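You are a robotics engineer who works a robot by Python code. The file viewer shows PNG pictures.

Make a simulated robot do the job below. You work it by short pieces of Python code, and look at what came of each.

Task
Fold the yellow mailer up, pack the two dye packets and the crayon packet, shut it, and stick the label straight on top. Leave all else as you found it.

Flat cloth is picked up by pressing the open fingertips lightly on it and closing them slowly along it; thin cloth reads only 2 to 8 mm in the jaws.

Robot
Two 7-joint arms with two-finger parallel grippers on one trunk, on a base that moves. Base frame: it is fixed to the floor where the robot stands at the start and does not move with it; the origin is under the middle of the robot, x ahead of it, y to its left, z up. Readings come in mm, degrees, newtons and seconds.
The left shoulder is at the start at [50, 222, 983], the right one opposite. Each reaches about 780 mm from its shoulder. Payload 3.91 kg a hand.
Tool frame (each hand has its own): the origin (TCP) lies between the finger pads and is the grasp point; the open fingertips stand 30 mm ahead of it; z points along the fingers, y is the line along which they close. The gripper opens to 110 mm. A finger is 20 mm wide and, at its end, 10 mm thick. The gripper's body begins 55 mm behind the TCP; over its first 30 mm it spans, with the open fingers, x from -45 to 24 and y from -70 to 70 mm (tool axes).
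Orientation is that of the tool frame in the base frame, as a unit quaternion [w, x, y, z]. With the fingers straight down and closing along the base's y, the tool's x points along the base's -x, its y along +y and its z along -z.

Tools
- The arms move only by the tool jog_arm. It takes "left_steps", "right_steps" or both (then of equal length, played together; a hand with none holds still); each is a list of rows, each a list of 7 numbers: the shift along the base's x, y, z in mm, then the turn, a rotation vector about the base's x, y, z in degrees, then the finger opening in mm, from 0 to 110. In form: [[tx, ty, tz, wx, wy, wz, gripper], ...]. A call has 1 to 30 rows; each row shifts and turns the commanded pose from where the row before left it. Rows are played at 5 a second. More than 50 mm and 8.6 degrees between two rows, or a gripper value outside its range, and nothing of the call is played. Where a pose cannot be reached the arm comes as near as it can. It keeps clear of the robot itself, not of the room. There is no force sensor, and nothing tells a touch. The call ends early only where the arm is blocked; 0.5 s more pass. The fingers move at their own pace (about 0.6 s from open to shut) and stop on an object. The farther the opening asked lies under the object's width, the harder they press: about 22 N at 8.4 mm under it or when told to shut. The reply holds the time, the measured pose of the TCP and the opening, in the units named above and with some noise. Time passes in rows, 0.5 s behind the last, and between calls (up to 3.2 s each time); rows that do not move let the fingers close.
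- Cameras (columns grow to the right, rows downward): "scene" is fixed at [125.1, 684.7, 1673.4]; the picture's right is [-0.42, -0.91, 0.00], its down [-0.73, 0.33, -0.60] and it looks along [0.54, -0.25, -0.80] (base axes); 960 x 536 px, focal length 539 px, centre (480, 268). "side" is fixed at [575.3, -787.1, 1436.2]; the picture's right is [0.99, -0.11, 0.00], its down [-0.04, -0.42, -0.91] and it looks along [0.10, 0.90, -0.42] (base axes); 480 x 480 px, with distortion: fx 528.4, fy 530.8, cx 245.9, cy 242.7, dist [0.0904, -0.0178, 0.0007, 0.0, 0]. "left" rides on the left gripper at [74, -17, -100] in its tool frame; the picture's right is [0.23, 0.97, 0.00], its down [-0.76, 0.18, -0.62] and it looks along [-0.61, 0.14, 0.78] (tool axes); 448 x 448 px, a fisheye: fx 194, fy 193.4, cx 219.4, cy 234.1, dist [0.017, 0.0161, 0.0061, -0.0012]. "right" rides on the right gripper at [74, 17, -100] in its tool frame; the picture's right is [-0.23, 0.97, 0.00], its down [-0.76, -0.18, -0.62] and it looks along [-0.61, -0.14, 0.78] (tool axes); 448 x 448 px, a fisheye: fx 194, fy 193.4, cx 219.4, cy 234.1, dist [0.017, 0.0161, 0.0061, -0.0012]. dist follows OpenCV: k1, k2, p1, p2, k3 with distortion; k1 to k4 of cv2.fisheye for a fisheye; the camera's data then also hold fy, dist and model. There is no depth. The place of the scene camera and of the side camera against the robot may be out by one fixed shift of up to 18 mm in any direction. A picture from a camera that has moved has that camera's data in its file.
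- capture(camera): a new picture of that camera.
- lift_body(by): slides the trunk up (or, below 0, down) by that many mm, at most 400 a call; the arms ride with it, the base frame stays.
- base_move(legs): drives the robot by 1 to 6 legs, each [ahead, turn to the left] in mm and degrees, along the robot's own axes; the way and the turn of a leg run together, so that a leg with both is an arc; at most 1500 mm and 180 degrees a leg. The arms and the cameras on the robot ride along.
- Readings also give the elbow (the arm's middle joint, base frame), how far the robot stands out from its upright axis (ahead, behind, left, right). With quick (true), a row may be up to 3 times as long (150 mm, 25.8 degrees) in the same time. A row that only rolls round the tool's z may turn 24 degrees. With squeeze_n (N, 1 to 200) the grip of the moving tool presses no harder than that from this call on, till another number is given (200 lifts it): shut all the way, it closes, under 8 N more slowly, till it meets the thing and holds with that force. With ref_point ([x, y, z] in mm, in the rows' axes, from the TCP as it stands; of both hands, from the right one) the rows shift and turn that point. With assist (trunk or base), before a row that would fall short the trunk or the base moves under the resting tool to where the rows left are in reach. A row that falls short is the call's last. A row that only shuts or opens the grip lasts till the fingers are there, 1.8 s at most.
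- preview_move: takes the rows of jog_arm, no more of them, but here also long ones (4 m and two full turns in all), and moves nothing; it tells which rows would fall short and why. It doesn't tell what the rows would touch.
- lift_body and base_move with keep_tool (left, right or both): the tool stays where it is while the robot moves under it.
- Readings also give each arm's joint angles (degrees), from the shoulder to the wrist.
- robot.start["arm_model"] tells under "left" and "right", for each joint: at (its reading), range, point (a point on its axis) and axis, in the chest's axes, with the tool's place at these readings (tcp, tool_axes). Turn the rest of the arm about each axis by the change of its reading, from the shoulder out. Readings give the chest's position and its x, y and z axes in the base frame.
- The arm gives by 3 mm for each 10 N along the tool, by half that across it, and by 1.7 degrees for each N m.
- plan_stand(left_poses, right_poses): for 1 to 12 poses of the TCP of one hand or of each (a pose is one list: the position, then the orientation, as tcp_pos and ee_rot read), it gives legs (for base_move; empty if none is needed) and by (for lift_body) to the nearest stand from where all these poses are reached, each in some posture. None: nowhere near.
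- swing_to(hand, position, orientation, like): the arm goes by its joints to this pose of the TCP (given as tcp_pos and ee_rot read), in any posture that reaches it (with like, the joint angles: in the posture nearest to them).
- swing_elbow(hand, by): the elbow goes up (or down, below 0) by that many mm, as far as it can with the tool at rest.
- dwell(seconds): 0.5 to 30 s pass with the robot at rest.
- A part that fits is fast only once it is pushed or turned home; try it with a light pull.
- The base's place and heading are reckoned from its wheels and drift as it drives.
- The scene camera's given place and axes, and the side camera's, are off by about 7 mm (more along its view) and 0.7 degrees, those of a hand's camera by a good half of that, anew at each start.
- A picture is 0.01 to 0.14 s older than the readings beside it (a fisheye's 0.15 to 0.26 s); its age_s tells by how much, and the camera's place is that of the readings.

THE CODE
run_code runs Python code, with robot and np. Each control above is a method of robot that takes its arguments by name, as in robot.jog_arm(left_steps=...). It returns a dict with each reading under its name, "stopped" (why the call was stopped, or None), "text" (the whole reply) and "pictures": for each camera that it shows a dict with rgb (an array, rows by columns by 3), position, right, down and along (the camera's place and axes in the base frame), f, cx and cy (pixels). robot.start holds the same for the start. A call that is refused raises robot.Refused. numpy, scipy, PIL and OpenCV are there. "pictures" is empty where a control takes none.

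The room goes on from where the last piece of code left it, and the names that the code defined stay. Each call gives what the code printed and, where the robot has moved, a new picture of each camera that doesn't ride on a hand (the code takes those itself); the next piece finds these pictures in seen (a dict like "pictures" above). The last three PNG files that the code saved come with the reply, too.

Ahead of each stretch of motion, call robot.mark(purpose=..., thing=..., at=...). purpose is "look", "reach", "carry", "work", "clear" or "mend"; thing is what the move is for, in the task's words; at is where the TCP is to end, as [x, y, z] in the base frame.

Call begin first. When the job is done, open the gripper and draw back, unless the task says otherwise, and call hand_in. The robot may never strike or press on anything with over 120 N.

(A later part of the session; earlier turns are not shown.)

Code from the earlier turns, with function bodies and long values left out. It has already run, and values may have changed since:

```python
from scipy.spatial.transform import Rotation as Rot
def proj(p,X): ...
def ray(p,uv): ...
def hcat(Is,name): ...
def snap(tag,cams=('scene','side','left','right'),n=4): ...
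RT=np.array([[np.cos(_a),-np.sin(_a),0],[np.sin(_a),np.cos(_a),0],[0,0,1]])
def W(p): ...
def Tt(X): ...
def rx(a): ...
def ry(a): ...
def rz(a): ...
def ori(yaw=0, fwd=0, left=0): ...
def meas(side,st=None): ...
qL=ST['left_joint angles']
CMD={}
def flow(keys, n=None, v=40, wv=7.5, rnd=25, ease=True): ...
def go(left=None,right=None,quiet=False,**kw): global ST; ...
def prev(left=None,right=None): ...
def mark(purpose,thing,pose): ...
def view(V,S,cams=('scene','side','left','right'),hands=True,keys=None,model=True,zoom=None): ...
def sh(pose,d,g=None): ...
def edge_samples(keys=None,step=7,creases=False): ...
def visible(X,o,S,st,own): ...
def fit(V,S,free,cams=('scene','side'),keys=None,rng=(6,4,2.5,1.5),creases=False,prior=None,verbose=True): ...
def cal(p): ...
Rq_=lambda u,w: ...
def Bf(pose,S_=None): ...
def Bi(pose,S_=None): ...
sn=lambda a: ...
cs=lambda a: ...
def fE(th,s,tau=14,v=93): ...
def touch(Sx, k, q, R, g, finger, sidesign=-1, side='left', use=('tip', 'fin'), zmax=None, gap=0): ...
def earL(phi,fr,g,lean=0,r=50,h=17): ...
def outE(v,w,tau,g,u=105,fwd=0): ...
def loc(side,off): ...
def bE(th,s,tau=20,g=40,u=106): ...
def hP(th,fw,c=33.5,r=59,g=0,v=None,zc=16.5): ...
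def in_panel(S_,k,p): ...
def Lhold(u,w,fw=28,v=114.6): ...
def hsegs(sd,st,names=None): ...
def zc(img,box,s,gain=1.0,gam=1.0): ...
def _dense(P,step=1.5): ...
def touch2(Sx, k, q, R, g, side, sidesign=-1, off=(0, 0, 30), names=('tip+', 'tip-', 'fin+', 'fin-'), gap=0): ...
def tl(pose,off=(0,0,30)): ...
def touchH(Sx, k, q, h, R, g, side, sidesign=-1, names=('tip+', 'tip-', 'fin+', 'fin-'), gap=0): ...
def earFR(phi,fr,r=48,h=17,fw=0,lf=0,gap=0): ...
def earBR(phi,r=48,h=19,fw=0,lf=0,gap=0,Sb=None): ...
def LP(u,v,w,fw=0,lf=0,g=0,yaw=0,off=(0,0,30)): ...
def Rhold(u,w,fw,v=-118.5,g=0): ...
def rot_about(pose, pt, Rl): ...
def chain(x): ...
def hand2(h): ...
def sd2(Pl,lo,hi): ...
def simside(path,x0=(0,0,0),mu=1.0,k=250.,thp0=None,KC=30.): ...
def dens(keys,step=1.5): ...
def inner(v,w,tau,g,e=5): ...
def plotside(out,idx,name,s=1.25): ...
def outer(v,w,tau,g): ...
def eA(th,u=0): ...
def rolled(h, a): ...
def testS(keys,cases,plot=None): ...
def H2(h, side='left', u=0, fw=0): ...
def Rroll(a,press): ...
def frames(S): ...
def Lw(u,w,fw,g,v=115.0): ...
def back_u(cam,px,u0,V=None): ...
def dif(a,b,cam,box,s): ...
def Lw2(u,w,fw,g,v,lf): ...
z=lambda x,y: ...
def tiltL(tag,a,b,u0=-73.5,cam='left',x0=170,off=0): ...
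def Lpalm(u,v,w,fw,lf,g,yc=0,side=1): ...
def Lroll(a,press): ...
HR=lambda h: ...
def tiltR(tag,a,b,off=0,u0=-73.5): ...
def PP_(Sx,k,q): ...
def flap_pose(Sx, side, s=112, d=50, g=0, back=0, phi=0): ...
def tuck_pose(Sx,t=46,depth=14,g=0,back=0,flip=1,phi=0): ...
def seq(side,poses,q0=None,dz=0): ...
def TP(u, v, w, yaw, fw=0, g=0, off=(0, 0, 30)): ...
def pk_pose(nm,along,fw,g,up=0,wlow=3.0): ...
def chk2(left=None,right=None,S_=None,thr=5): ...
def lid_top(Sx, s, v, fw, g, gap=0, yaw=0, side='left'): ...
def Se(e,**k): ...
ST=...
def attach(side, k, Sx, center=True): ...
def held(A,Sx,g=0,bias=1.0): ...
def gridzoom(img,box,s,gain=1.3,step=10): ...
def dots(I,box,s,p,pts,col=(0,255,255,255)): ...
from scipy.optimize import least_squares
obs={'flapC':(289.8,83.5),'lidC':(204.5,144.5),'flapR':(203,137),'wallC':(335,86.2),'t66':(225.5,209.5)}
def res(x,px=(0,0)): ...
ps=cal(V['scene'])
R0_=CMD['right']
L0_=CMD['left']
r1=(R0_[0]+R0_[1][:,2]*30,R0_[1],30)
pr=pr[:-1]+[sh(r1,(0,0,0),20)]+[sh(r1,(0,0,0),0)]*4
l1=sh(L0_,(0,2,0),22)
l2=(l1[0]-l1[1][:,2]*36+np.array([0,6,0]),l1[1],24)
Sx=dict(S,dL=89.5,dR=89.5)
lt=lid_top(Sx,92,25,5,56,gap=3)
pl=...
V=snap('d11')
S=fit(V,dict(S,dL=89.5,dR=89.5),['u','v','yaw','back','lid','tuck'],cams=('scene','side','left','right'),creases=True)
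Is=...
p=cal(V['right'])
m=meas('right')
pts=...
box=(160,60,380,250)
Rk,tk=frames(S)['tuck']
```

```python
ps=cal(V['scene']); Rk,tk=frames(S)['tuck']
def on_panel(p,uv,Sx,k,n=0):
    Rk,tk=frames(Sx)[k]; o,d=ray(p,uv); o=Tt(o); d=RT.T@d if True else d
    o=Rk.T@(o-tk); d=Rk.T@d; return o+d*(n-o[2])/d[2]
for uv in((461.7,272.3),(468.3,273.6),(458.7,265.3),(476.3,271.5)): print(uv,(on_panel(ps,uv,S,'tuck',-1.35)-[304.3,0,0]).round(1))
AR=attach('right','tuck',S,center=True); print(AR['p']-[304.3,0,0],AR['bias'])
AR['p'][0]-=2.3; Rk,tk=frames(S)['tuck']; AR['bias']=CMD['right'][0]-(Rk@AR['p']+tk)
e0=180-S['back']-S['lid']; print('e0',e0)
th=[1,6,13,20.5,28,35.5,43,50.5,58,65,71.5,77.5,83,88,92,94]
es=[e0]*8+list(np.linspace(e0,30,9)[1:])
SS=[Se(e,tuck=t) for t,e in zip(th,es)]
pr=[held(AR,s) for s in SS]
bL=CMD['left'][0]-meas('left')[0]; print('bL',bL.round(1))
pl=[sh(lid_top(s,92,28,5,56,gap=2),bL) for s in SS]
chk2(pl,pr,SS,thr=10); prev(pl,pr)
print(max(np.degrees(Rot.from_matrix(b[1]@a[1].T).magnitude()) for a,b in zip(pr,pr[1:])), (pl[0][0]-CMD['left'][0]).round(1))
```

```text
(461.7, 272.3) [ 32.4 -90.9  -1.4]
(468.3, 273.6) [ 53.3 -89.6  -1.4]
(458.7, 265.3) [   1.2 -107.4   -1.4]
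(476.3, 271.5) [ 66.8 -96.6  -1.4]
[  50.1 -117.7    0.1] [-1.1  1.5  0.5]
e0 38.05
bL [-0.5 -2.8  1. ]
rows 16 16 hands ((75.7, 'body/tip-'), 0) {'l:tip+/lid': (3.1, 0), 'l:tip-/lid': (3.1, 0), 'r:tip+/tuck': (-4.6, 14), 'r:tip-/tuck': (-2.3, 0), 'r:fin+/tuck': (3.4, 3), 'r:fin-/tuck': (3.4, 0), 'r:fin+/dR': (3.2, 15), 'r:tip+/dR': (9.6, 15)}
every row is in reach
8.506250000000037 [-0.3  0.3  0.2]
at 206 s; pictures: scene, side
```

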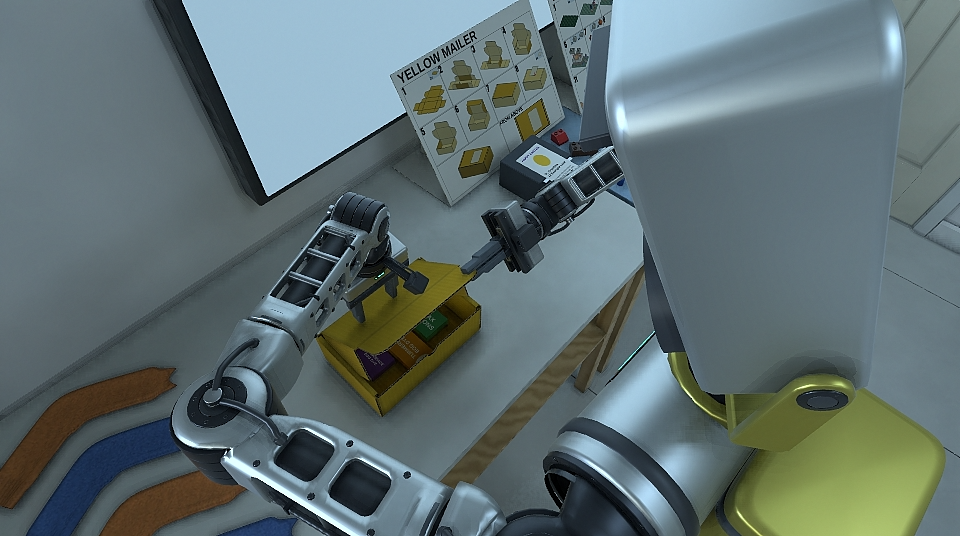

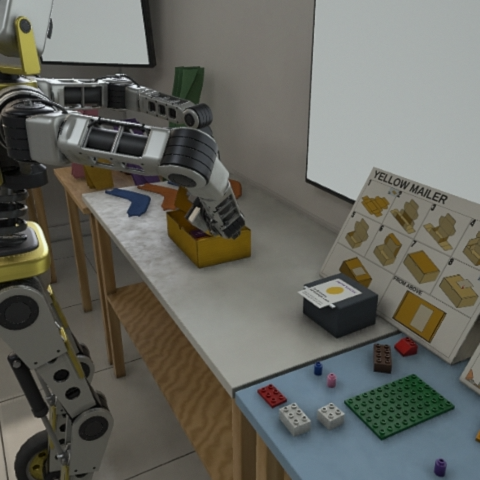

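```python
AR['p'][0]-=2.3; AR['bias']=CMD['right'][0]-(Rk@AR['p']+tk)
th=[1,6,13,20.5,28,35.5,43,50.5,57.5,64.5,71,77,82.5,87,90.5,92]
SS=[Se(e,tuck=t) for t,e in zip(th,es)]
pr=[held(AR,s) for s in SS]
pl=[sh(lid_top(s,92,28,5,56,gap=2),bL) for s in SS]
mark('work','tuck flap of the yellow mailer',pr[-1])
go(pl,pr)
V=snap('d12')
S=fit(V,SS[-1],['u','v','yaw','lid','tuck'],cams=('scene','side','left'),creases=True)
Is=view(V,S,hands=False,zoom={'left':((0,10,448,300),2.3),'right':((60,30,400,290),2.6),'scene':((300,220,520,430),4.5),'side':((150,160,270,280),8)})
hcat(Is[2:],'a17.png'); hcat(Is[:2],'b17.png')
box=(120,90,340,280)
gridzoom(V['right']['rgb'],box,7,1.5).save('c17.png')
```

```text
["left joints allow a turn about the tool's z of: [240.0, -100.0]", "right joints allow a turn about the tool's z of: [120.0, -240.0]"]
t 209.5 chest [-482.  -17.  416.]
left tcp [  4.8  33.7 164.3] err [2.3 1.3 0.4] rot err [ 0.1 -0.2 -0.1] g 55.2 q [86, 23, -96, 88, 81, -80, 68] elb [-137.  291.  396.]
right tcp [ -75.9 -109.5  116.5] err [ 2.6 -2.   0.1] rot err [-0.   0.1  0. ] g 2.2 q [70, 40, -122, 80, -152, -60, 60] elb [-229. -429.  326.]
{'u': 3.3, 'v': 5.6, 'yaw': -1.0, 'lid': 62.3, 'tuck': 85.6} n [('scene', 274), ('side', 104), ('left', 122)] med 0.27
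at 209 s; pictures: scene, side, a17.png, b17.png, c17.png
```

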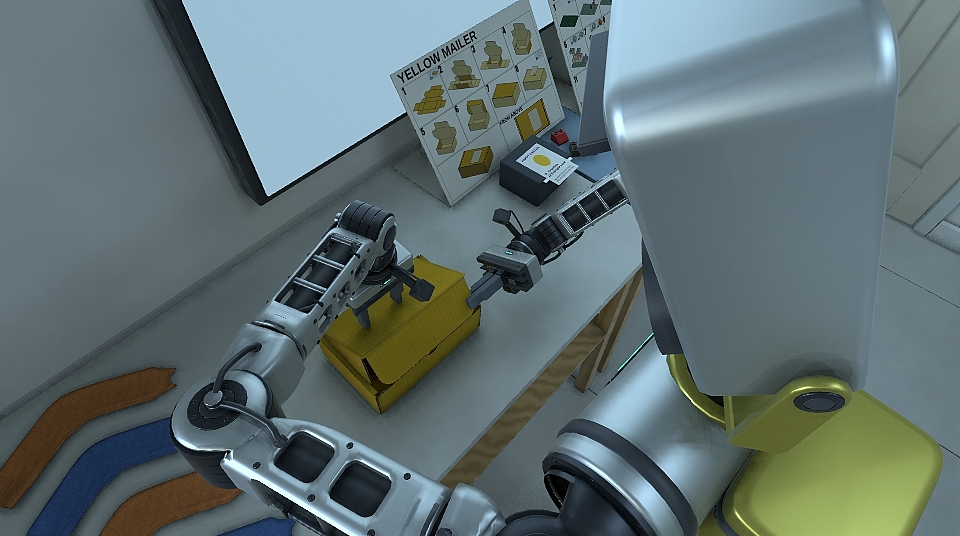

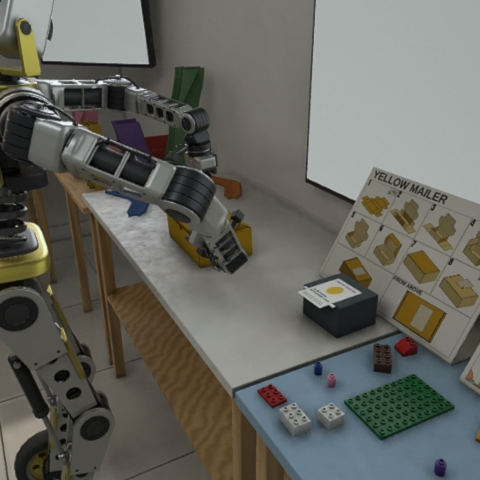

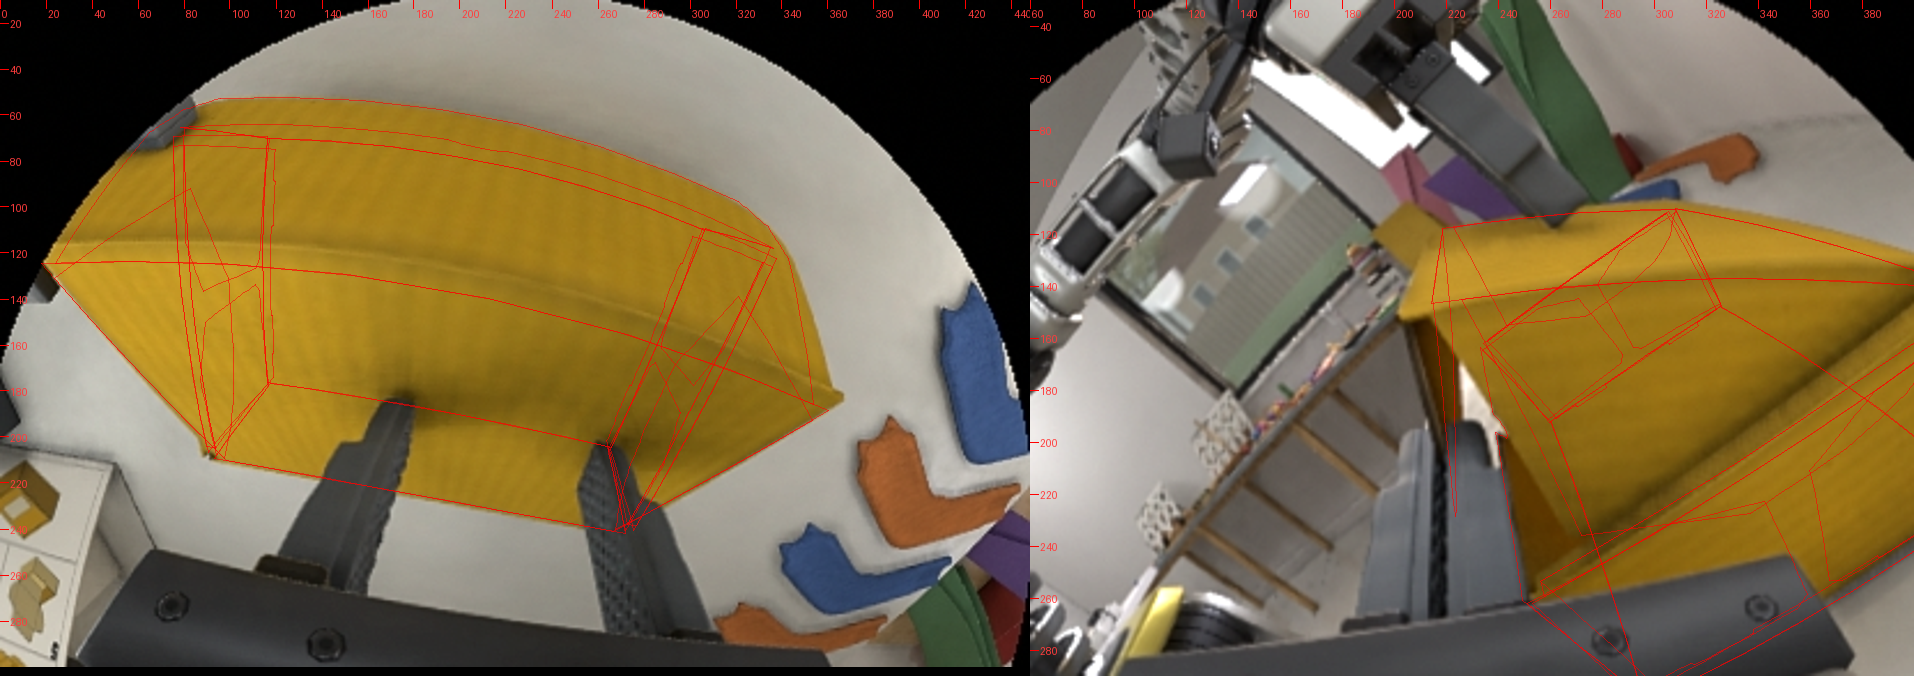

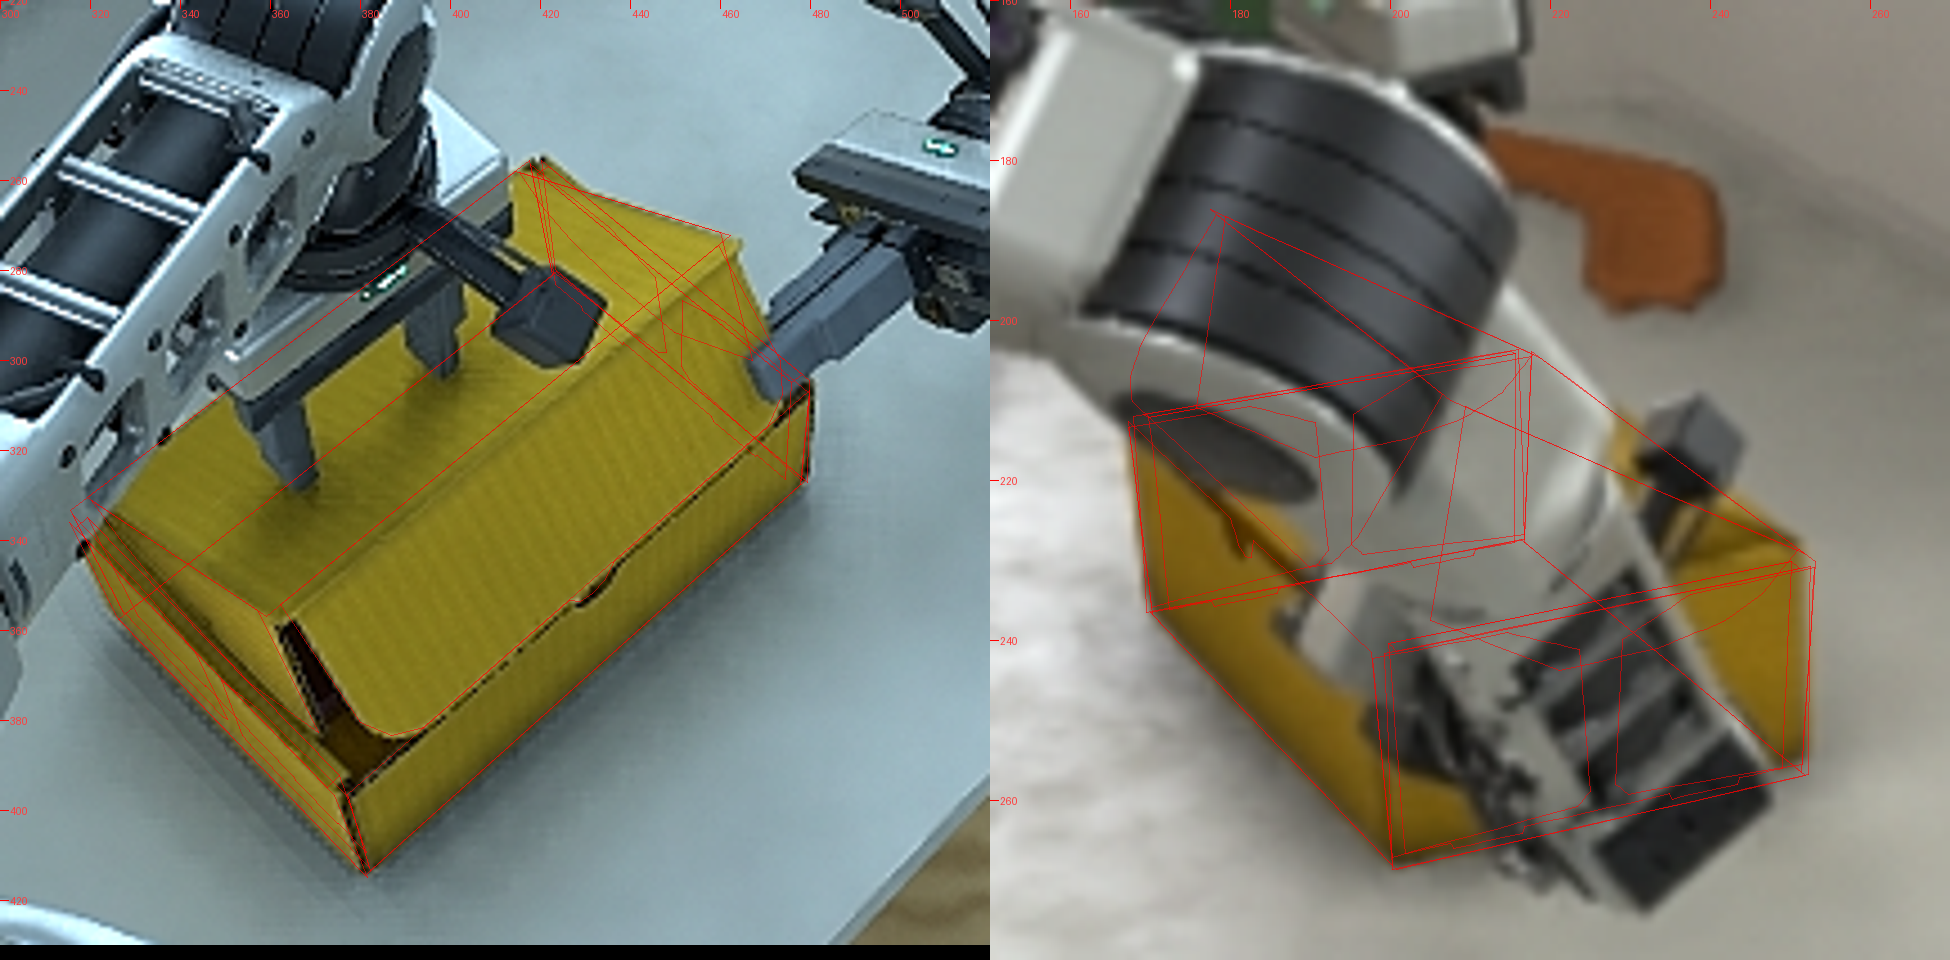

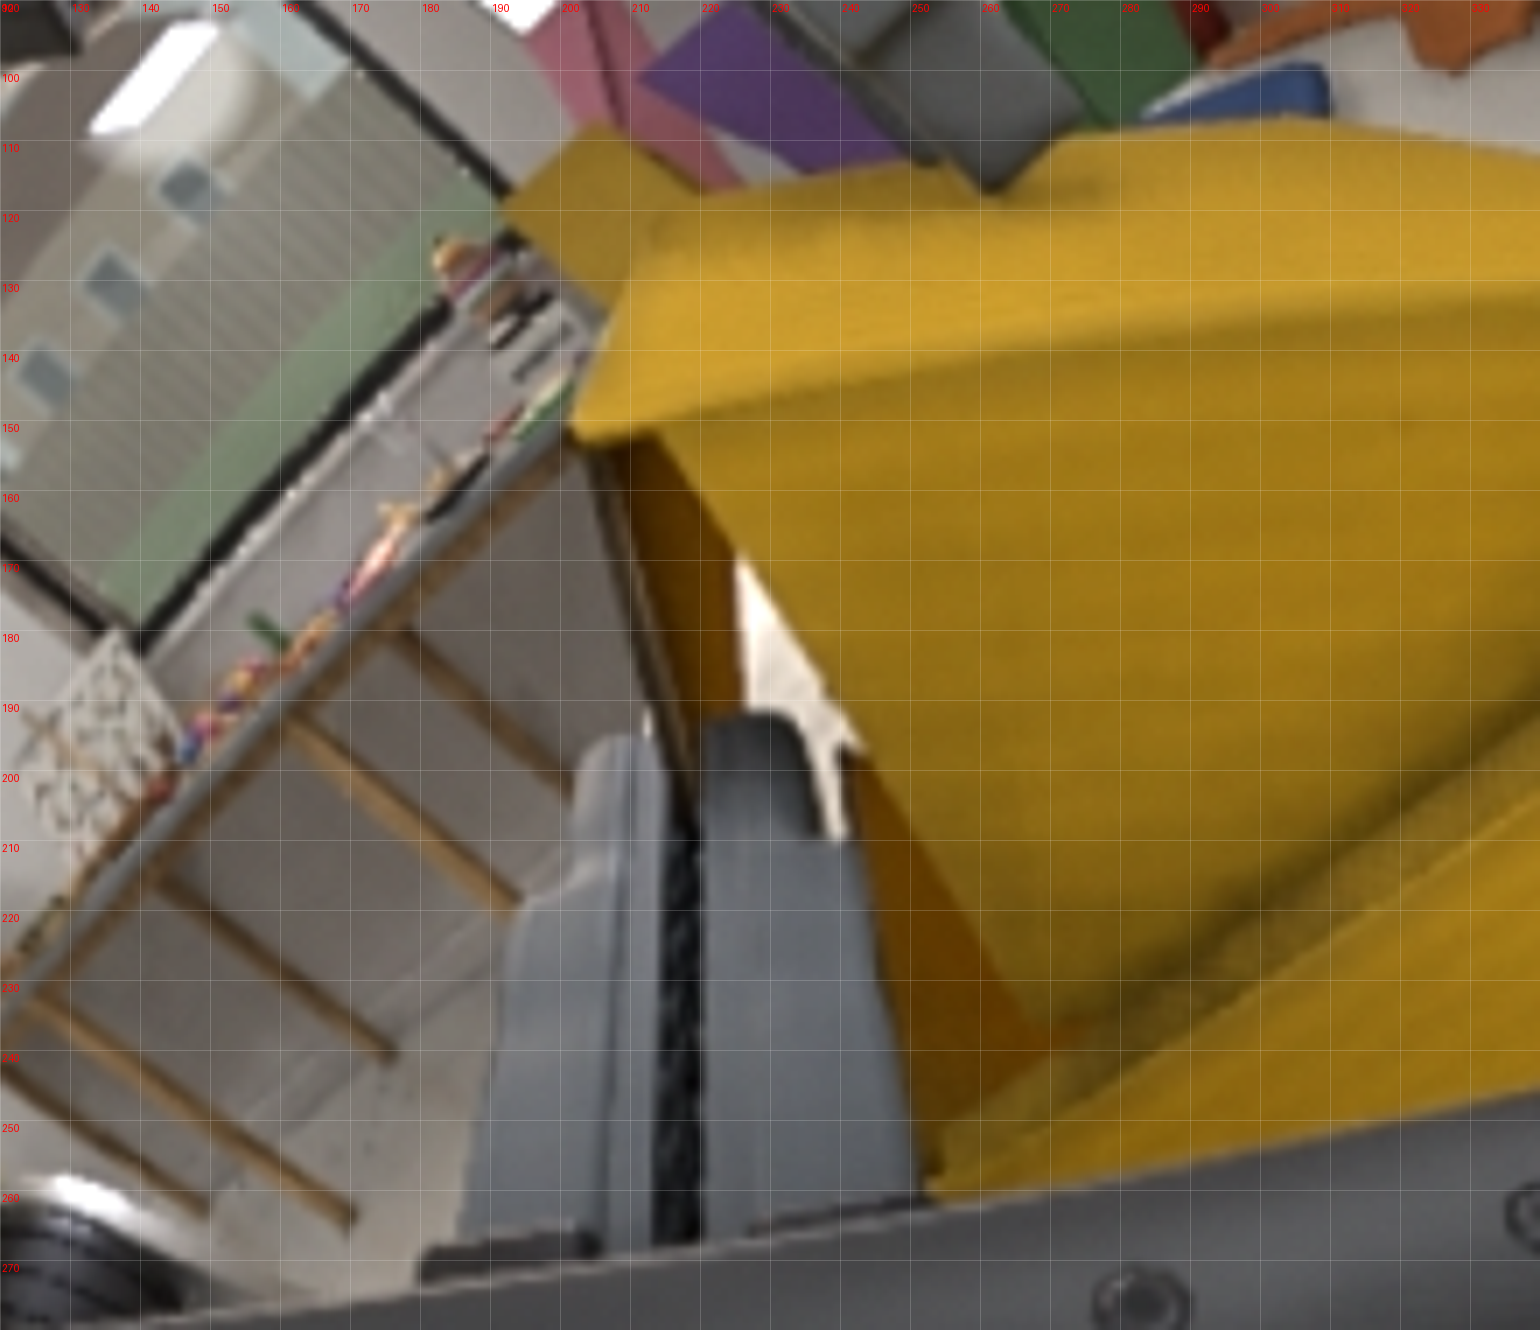

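```python
if '_frames1' not in globals(): _frames1=frames
def frames(S_):
    F=_frames1(S_); a=S_.get('pitch',0); dw=S_.get('dw',0)
    if not a and not dw: return F
    Rz_=rz(S_.get('yaw',0)); Rp=Rz_@ry(-a)@Rz_.T
    c=Rz_@np.array([-77.6,0,0])+[S_.get('u',0),S_.get('v',0),0]
    return {k:(Rp@R,c+Rp@(t-c)+[0,0,dw]) for k,(R,t) in F.items()}
print((PP_(dict(S,pitch=2),'base',(76,0))-PP_(S,'base',(76,0))).round(1))
Sp=fit(V,dict(S,pitch=2,u=3,lid=64,tuck=90,back=86.5),['u','v','yaw','pitch','back','lid','tuck'],cams=('scene','side','left'),creases=True)
Sq=fit(V,Sp,['u','v','yaw','pitch','back','lid','tuck','front'],cams=('scene','side','left','right'),creases=True)
Is=view(V,Sq,hands=False,zoom={'left':((0,10,448,300),2.3),'right':((140,80,420,290),3.2),'scene':((300,220,520,430),4.5),'side':((150,160,270,280),8)})
hcat(Is[2:],'a18.png'); hcat(Is[:2],'b18.png')
```

```text
[-0.1  0.   2.7]
{'u': 0.7, 'v': 6.3, 'yaw': -1.0, 'pitch': 4.4, 'back': 86.9, 'lid': 63.4, 'tuck': 89.5} n [('scene', 330), ('side', 102), ('left', 172)] med 0.24
{'u': 0.2, 'v': 6.7, 'yaw': -1.1, 'pitch': 5.8, 'back': 86.1, 'lid': 64.8, 'tuck': 89.3, 'front': 85.9} n [('scene', 325), ('side', 112), ('left', 175), ('right', 238)] med 0.41
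at 209 s; pictures: a18.png, b18.png
```

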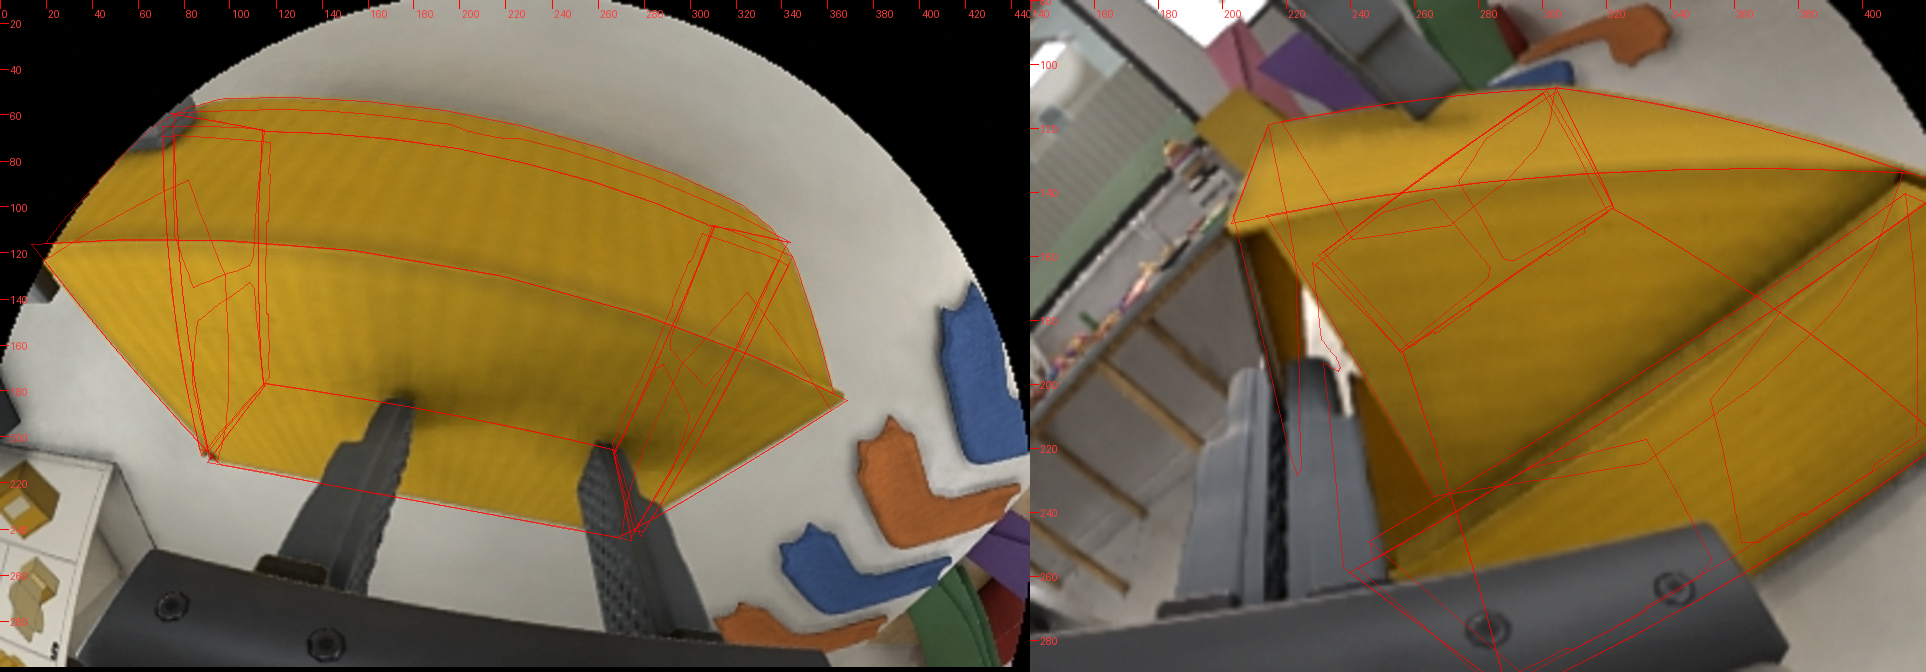

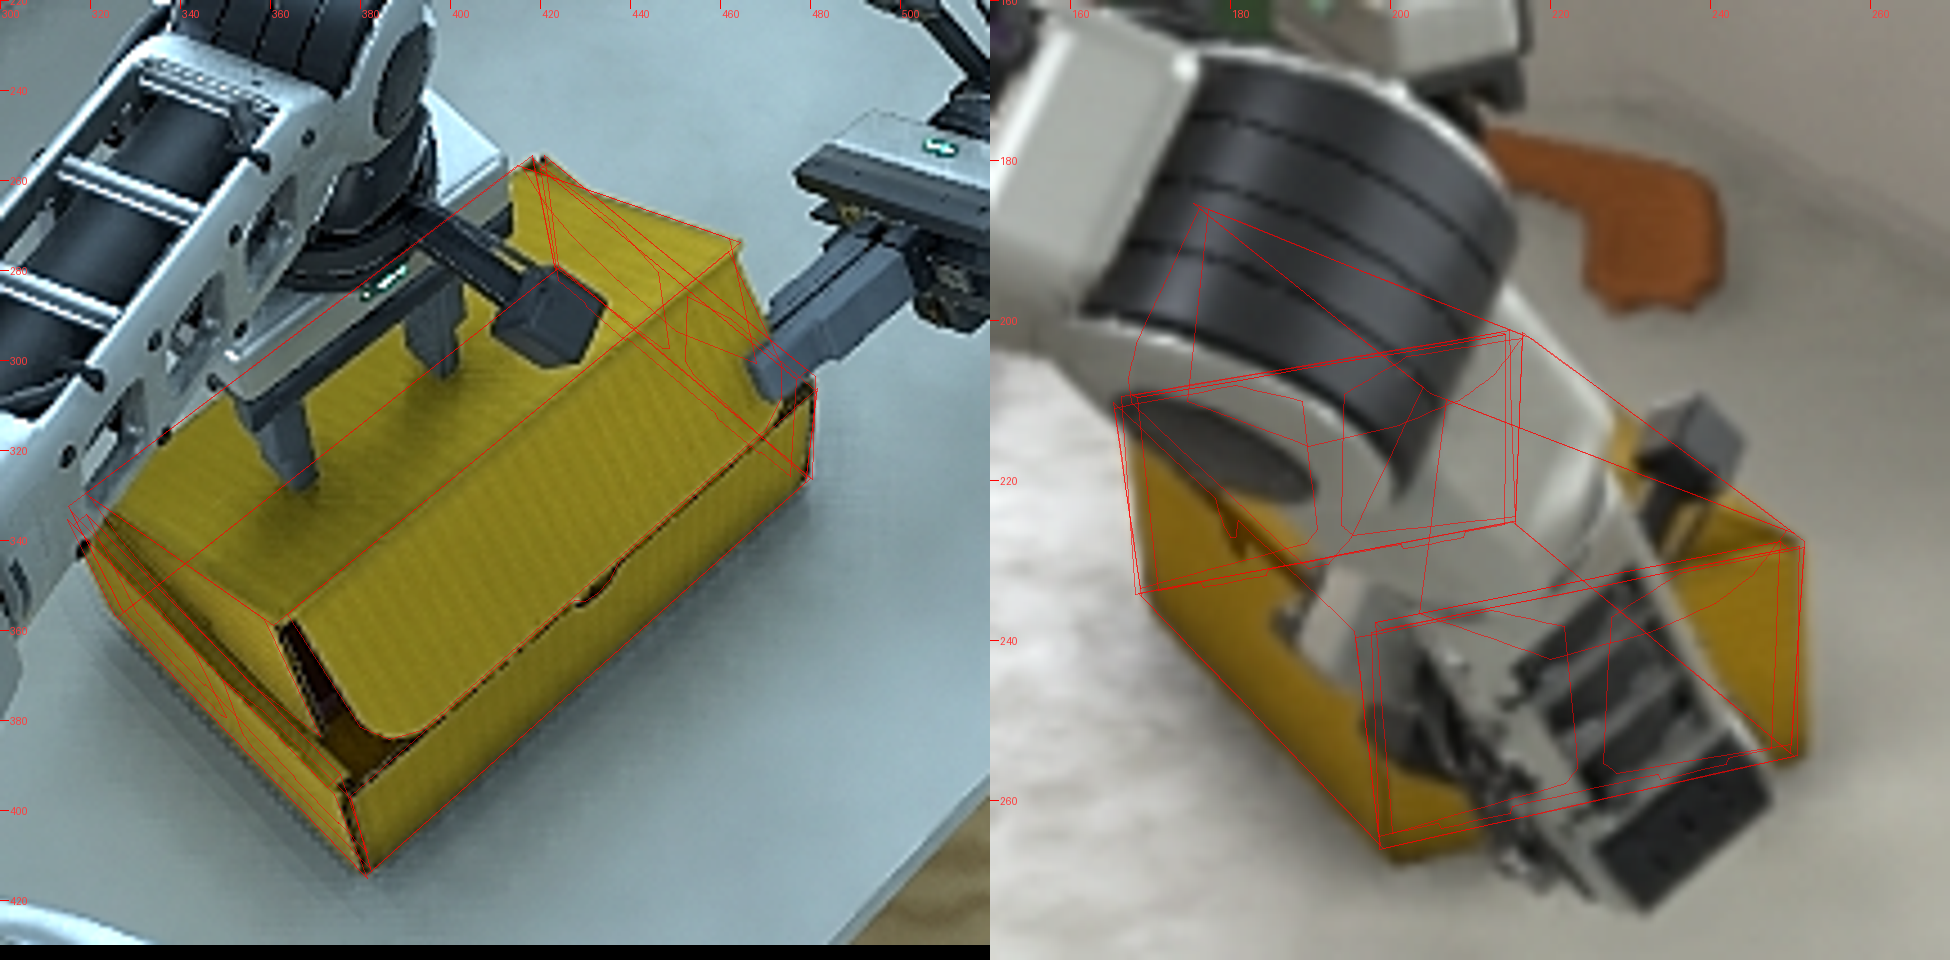

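```python
def frames(S_):
    F=_frames1(S_); a=S_.get('pt',0); dw=S_.get('dw',0)
    if not a and not dw: return F
    Rz_=rz(S_.get('yaw',0)); Rp=Rz_@ry(-a)@Rz_.T
    c=Rz_@np.array([-77.6,0,0])+[S_.get('u',0),S_.get('v',0),0]
    return {k:(Rp@R,c+Rp@(t-c)+[0,0,dw]) for k,(R,t) in F.items()}
print((PP_(dict(S,pt=2),'base',(76,0))-PP_(S,'base',(76,0))).round(1))
Sp=fit(V,dict(S,pt=2,u=3,lid=62,tuck=90,back=86.5),['u','v','yaw','pt','back','lid','tuck'],cams=('scene','side','left'),creases=True)
Sq=fit(V,Sp,['u','v','yaw','pt','back','lid','tuck','front'],cams=('scene','side','left','right'),creases=True)
Sr=fit(V,dict(Sq,dw=0.5),['u','v','yaw','pt','back','lid','tuck','front','dw'],cams=('scene','side','left','right'),creases=True)
Is=view(V,Sp,hands=False,zoom={'left':((0,10,448,300),2.3),'right':((140,80,420,290),3.2),'scene':((300,220,520,430),4.5),'side':((150,160,270,280),8)})
hcat(Is[2:],'a19.png'); hcat(Is[:2],'b19.png')
```

```text
[-0.1  0.   5.4]
{'u': 3.2, 'v': 6.0, 'yaw': -1.0, 'pt': 2.2, 'back': 86.7, 'lid': 61.5, 'tuck': 89.4} n [('scene', 336), ('side', 112), ('left', 172)] med 0.22
{'u': 3.3, 'v': 6.4, 'yaw': -1.0, 'pt': 3.4, 'back': 85.5, 'lid': 62.7, 'tuck': 89.8, 'front': 88.3} n [('scene', 310), ('side', 121), ('left', 150), ('right', 250)] med 0.24
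{'u': 2.4, 'v': 6.4, 'yaw': -1.0, 'pt': 2.5, 'back': 85.6, 'lid': 63.2, 'tuck': 89.5, 'front': 87.3, 'dw': 2.0} n [('scene', 319), ('side', 121), ('left', 171), ('right', 253)] med 0.26
at 209 s; pictures: a19.png, b19.png
```

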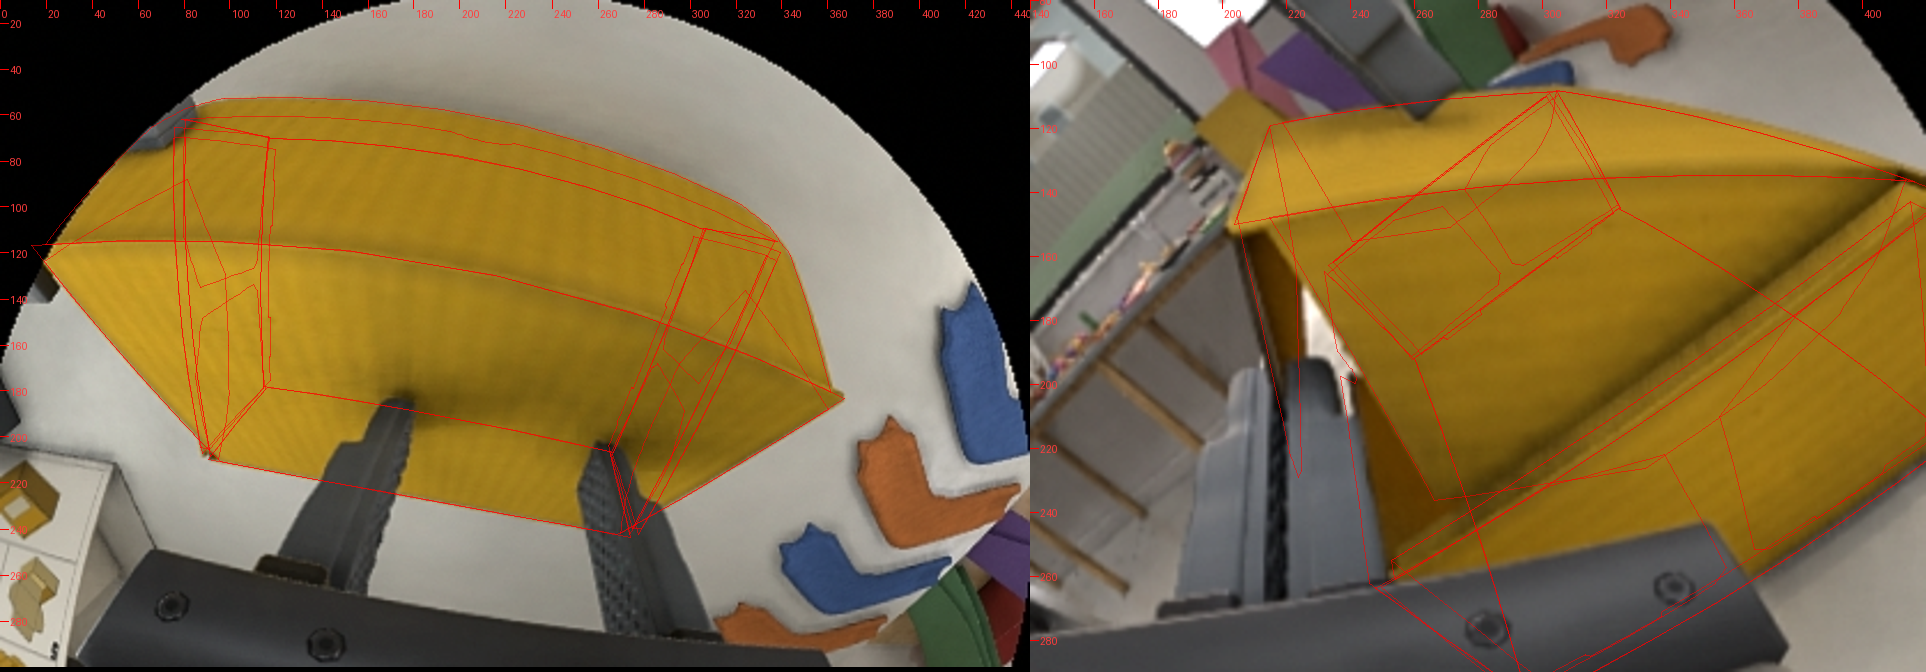

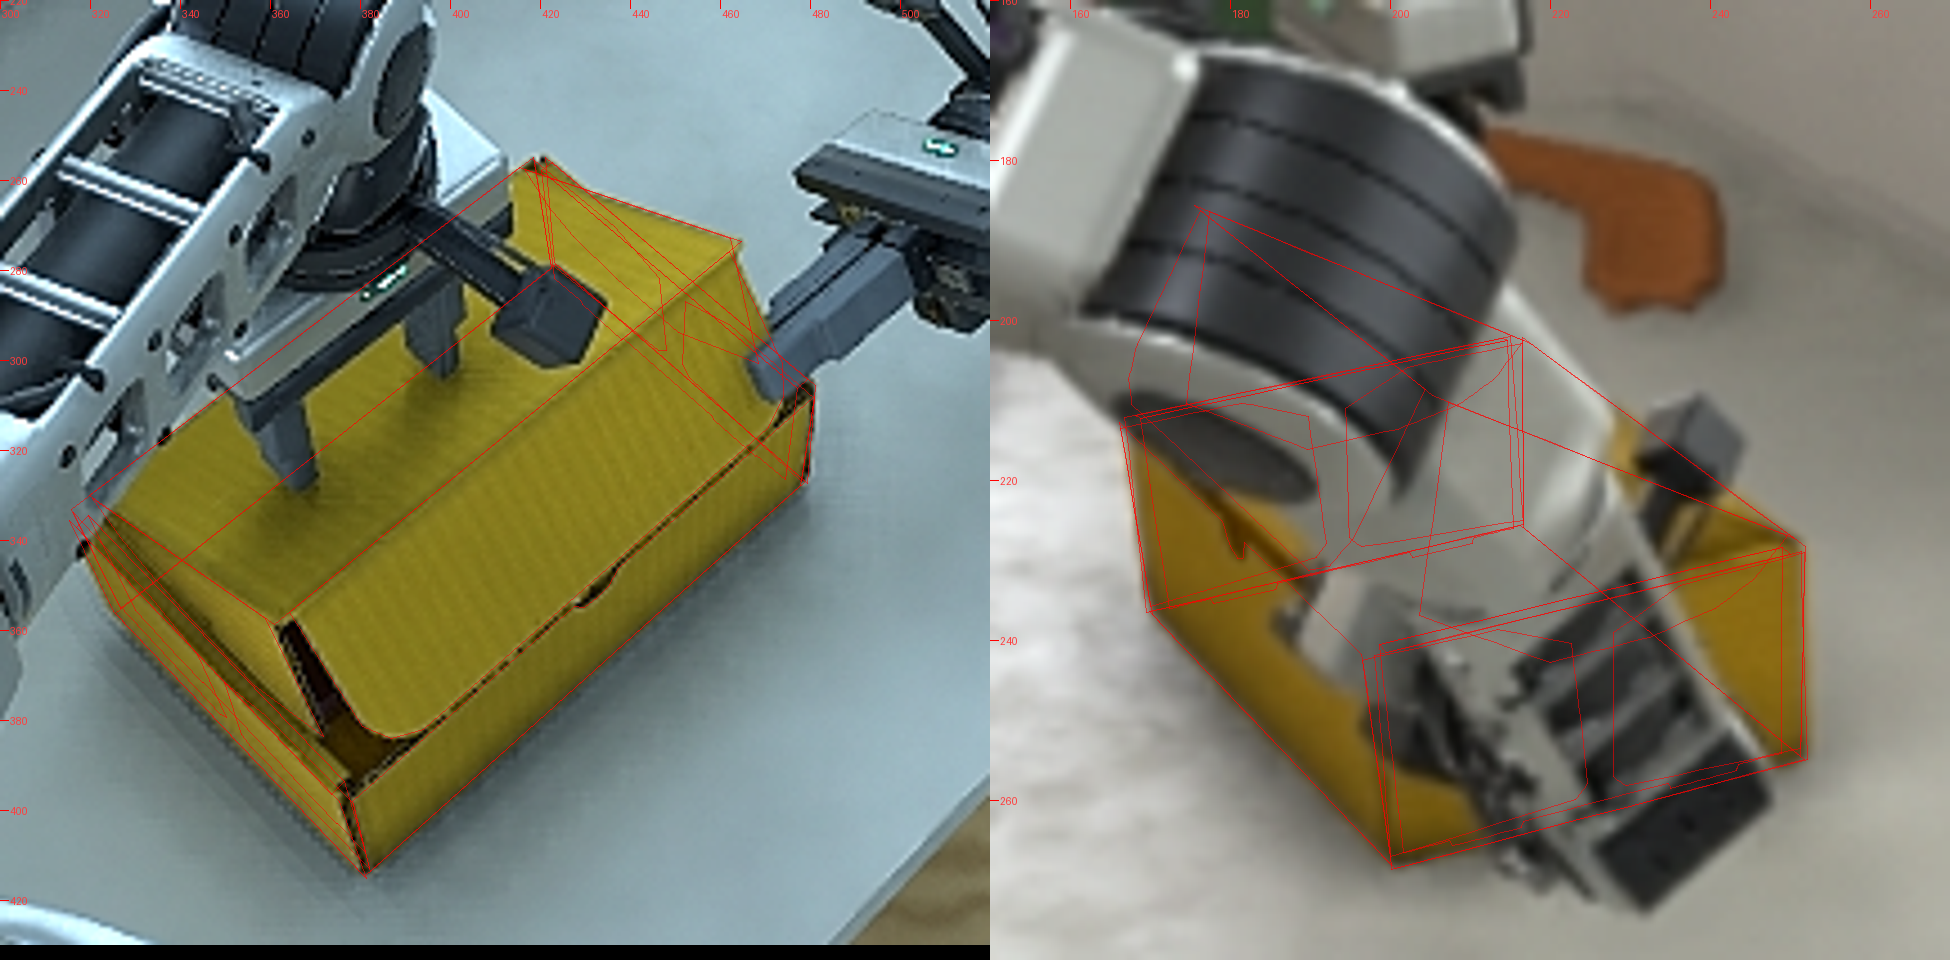

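```python
S=dict(Sp,front=87.2)
AR=attach('right','tuck',S,center=False); print('tcp in tuck',(AR['p']-[304.3,0,0]).round(1),'x',AR['R'][:,0].round(3))
Rk,tk=frames(S)['tuck']
AR['p'][0]=304.3+45.5; AR['p'][2]=0.5; AR['bias']=CMD['right'][0]-(Rk@AR['p']+tk); print('bias',AR['bias'].round(1))
def lid_gap(pose,Sx):
    Rk,tk=frames(Sx)['lid']; out=[]
    for y in(-1,1):
        c=[Rk.T@(pose[0]+pose[1]@np.array([x,y*(pose[2]/2+5),30.])-tk) for x in(-10,10)]
        c=max(c,key=lambda q:q[2]); out.append((round(c[0]-154.3,1),round(c[1],1),round(-c[2]-1.35,1)))
    return out
print('left meas',lid_gap(meas('left'),S),'cmd',lid_gap(CMD['left'],S))
def tipinfo(Sx):
    Sl=dict(Sx,u=0,v=0,yaw=0,pt=0); T_=PP_(Sl,'tuck',(376,0,-1.35)); Fw=PP_(Sl,'front',(-154.3,50,1.35)); Hn=PP_(Sl,'lid',(154.3,0,0))
    return dict(above=round(T_[2]-Fw[2],1),margin=round(np.hypot(*(Fw-Hn)[[0,2]])-np.hypot(*(T_-Hn)[[0,2]]),1))
print(tipinfo(S), tipinfo(Se(28.5,tuck=99.5)), tipinfo(Se(23.5,tuck=99.5)))
AL=attach('left','lid',S,center=False)
RL=CMD['left'][1]
def left_on(Sx,press=0):
    # the touching fingertip edge rides with the lid; the hand keeps its lean
    Rk,tk=frames(Sx)['lid']; return (Rk@(qL+[0,0,press])+tk-RL@np.array([10,0,30.]),RL,CMD['left'][2])
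Rk,tk=frames(S)['lid']; qL=Rk.T@(CMD['left'][0]+RL@np.array([10,0,30.])-tk)
e1=180-S['back']-S['lid']
fr=[.15,.4,.65,.87,1]
SS=[Se(e1+(28.5-e1)*f,tuck=S['tuck']+(99.3-S['tuck'])*f,pt=S['pt']*(1-f)) for f in fr]
pr=[held(AR,s) for s in SS]; pl=[left_on(s,2.0*f) for s,f in zip(SS,fr)]
print((pr[-1][0]-CMD['right'][0]).round(1),(pl[-1][0]-CMD['left'][0]).round(1),np.degrees(Rot.from_matrix(pr[-1][1]@CMD['right'][1].T).magnitude()))
```

```text
tcp in tuck [  49.3 -116.9    0.6] x [-1. -0. -0.]
bias [-4.5  2.1 -3.4]
left meas [(np.float64(96.8), np.float64(-4.8), np.float64(-0.9)), (np.float64(96.7), np.float64(60.4), np.float64(-0.8))] cmd [(np.float64(98.6), np.float64(-6.6), np.float64(-2.3)), (np.float64(98.6), np.float64(59.4), np.float64(-2.3))]
{'above': np.float64(19.2), 'margin': np.float64(-8.5)} {'above': np.float64(4.1), 'margin': np.float64(3.1)} {'above': np.float64(-9.5), 'margin': np.float64(3.1)}
[  9.7  -0.2 -12.2] [ 1.3 -0.  -9.5] 10.989999999999991
at 209 s; pictures: none, as the robot has not moved
```

```python
mark('work','tuck flap of the yellow mailer',pr[-1])
go(pl,pr)
V=snap('d13',n=6)
Sp=fit(V,dict(SS[-1],pt=0.3),['u','v','yaw','pt','back','lid','tuck','front'],cams=('scene','side','left'),creases=True)
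Sq=fit(V,Sp,['u','v','yaw','pt','back','lid','tuck','front'],cams=('scene','side','left','right'),creases=True)
print(tipinfo(Sp),tipinfo(Sq))
hcat([gridzoom(V['left']['rgb'],(30,20,400,200),3,1.4,20),gridzoom(V['right']['rgb'],(180,130,320,280),6,1.6)],'a20.png')
hcat([gridzoom(V['scene']['rgb'],(350,270,495,425),7,1.7),gridzoom(V['side']['rgb'],(160,195,260,275),9,1.6)],'b20.png')
Is=view(V,Sp,hands=False,zoom={'left':((0,10,448,300),2.3),'right':((140,80,420,290),3.2)})
hcat(Is[2:],'c20.png')
```

```text
["left joints allow a turn about the tool's z of: [240.0, -130.0]", "right joints allow a turn about the tool's z of: [130.0, -220.0]"]
t 210.7 chest [-483.  -16.  416.]
left tcp [  4.2  33.7 155.9] err [0.4 1.3 1.5] rot err [-0.  -0.  -0.3] g 55.2 q [85, 23, -96, 88, 81, -80, 67] elb [-139.  289.  389.]
right tcp [ -67.9 -109.4  103.1] err [ 1.  -1.8 -1.1] rot err [0.1 0.3 0.2] g 2.2 q [67, 38, -120, 74, -154, -62, 51] elb [-225. -416.  313.]
{'u': 2.8, 'v': 6.2, 'yaw': -1.0, 'pt': 0.3, 'back': 87.1, 'lid': 64.7, 'tuck': 99.0, 'front': 87.6} n [('scene', 333), ('side', 108), ('left', 210)] med 0.24
{'u': 2.8, 'v': 6.7, 'yaw': -1.0, 'pt': 2.4, 'back': 84.2, 'lid': 67.0, 'tuck': 98.0, 'front': 89.7} n [('scene', 321), ('side', 108), ('left', 121), ('right', 227)] med 0.25
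{'above': np.float64(3.6), 'margin': np.float64(1.3)} {'above': np.float64(5.5), 'margin': np.float64(1.3)}
at 211 s; pictures: scene, side, a20.png, b20.png, c20.png
```

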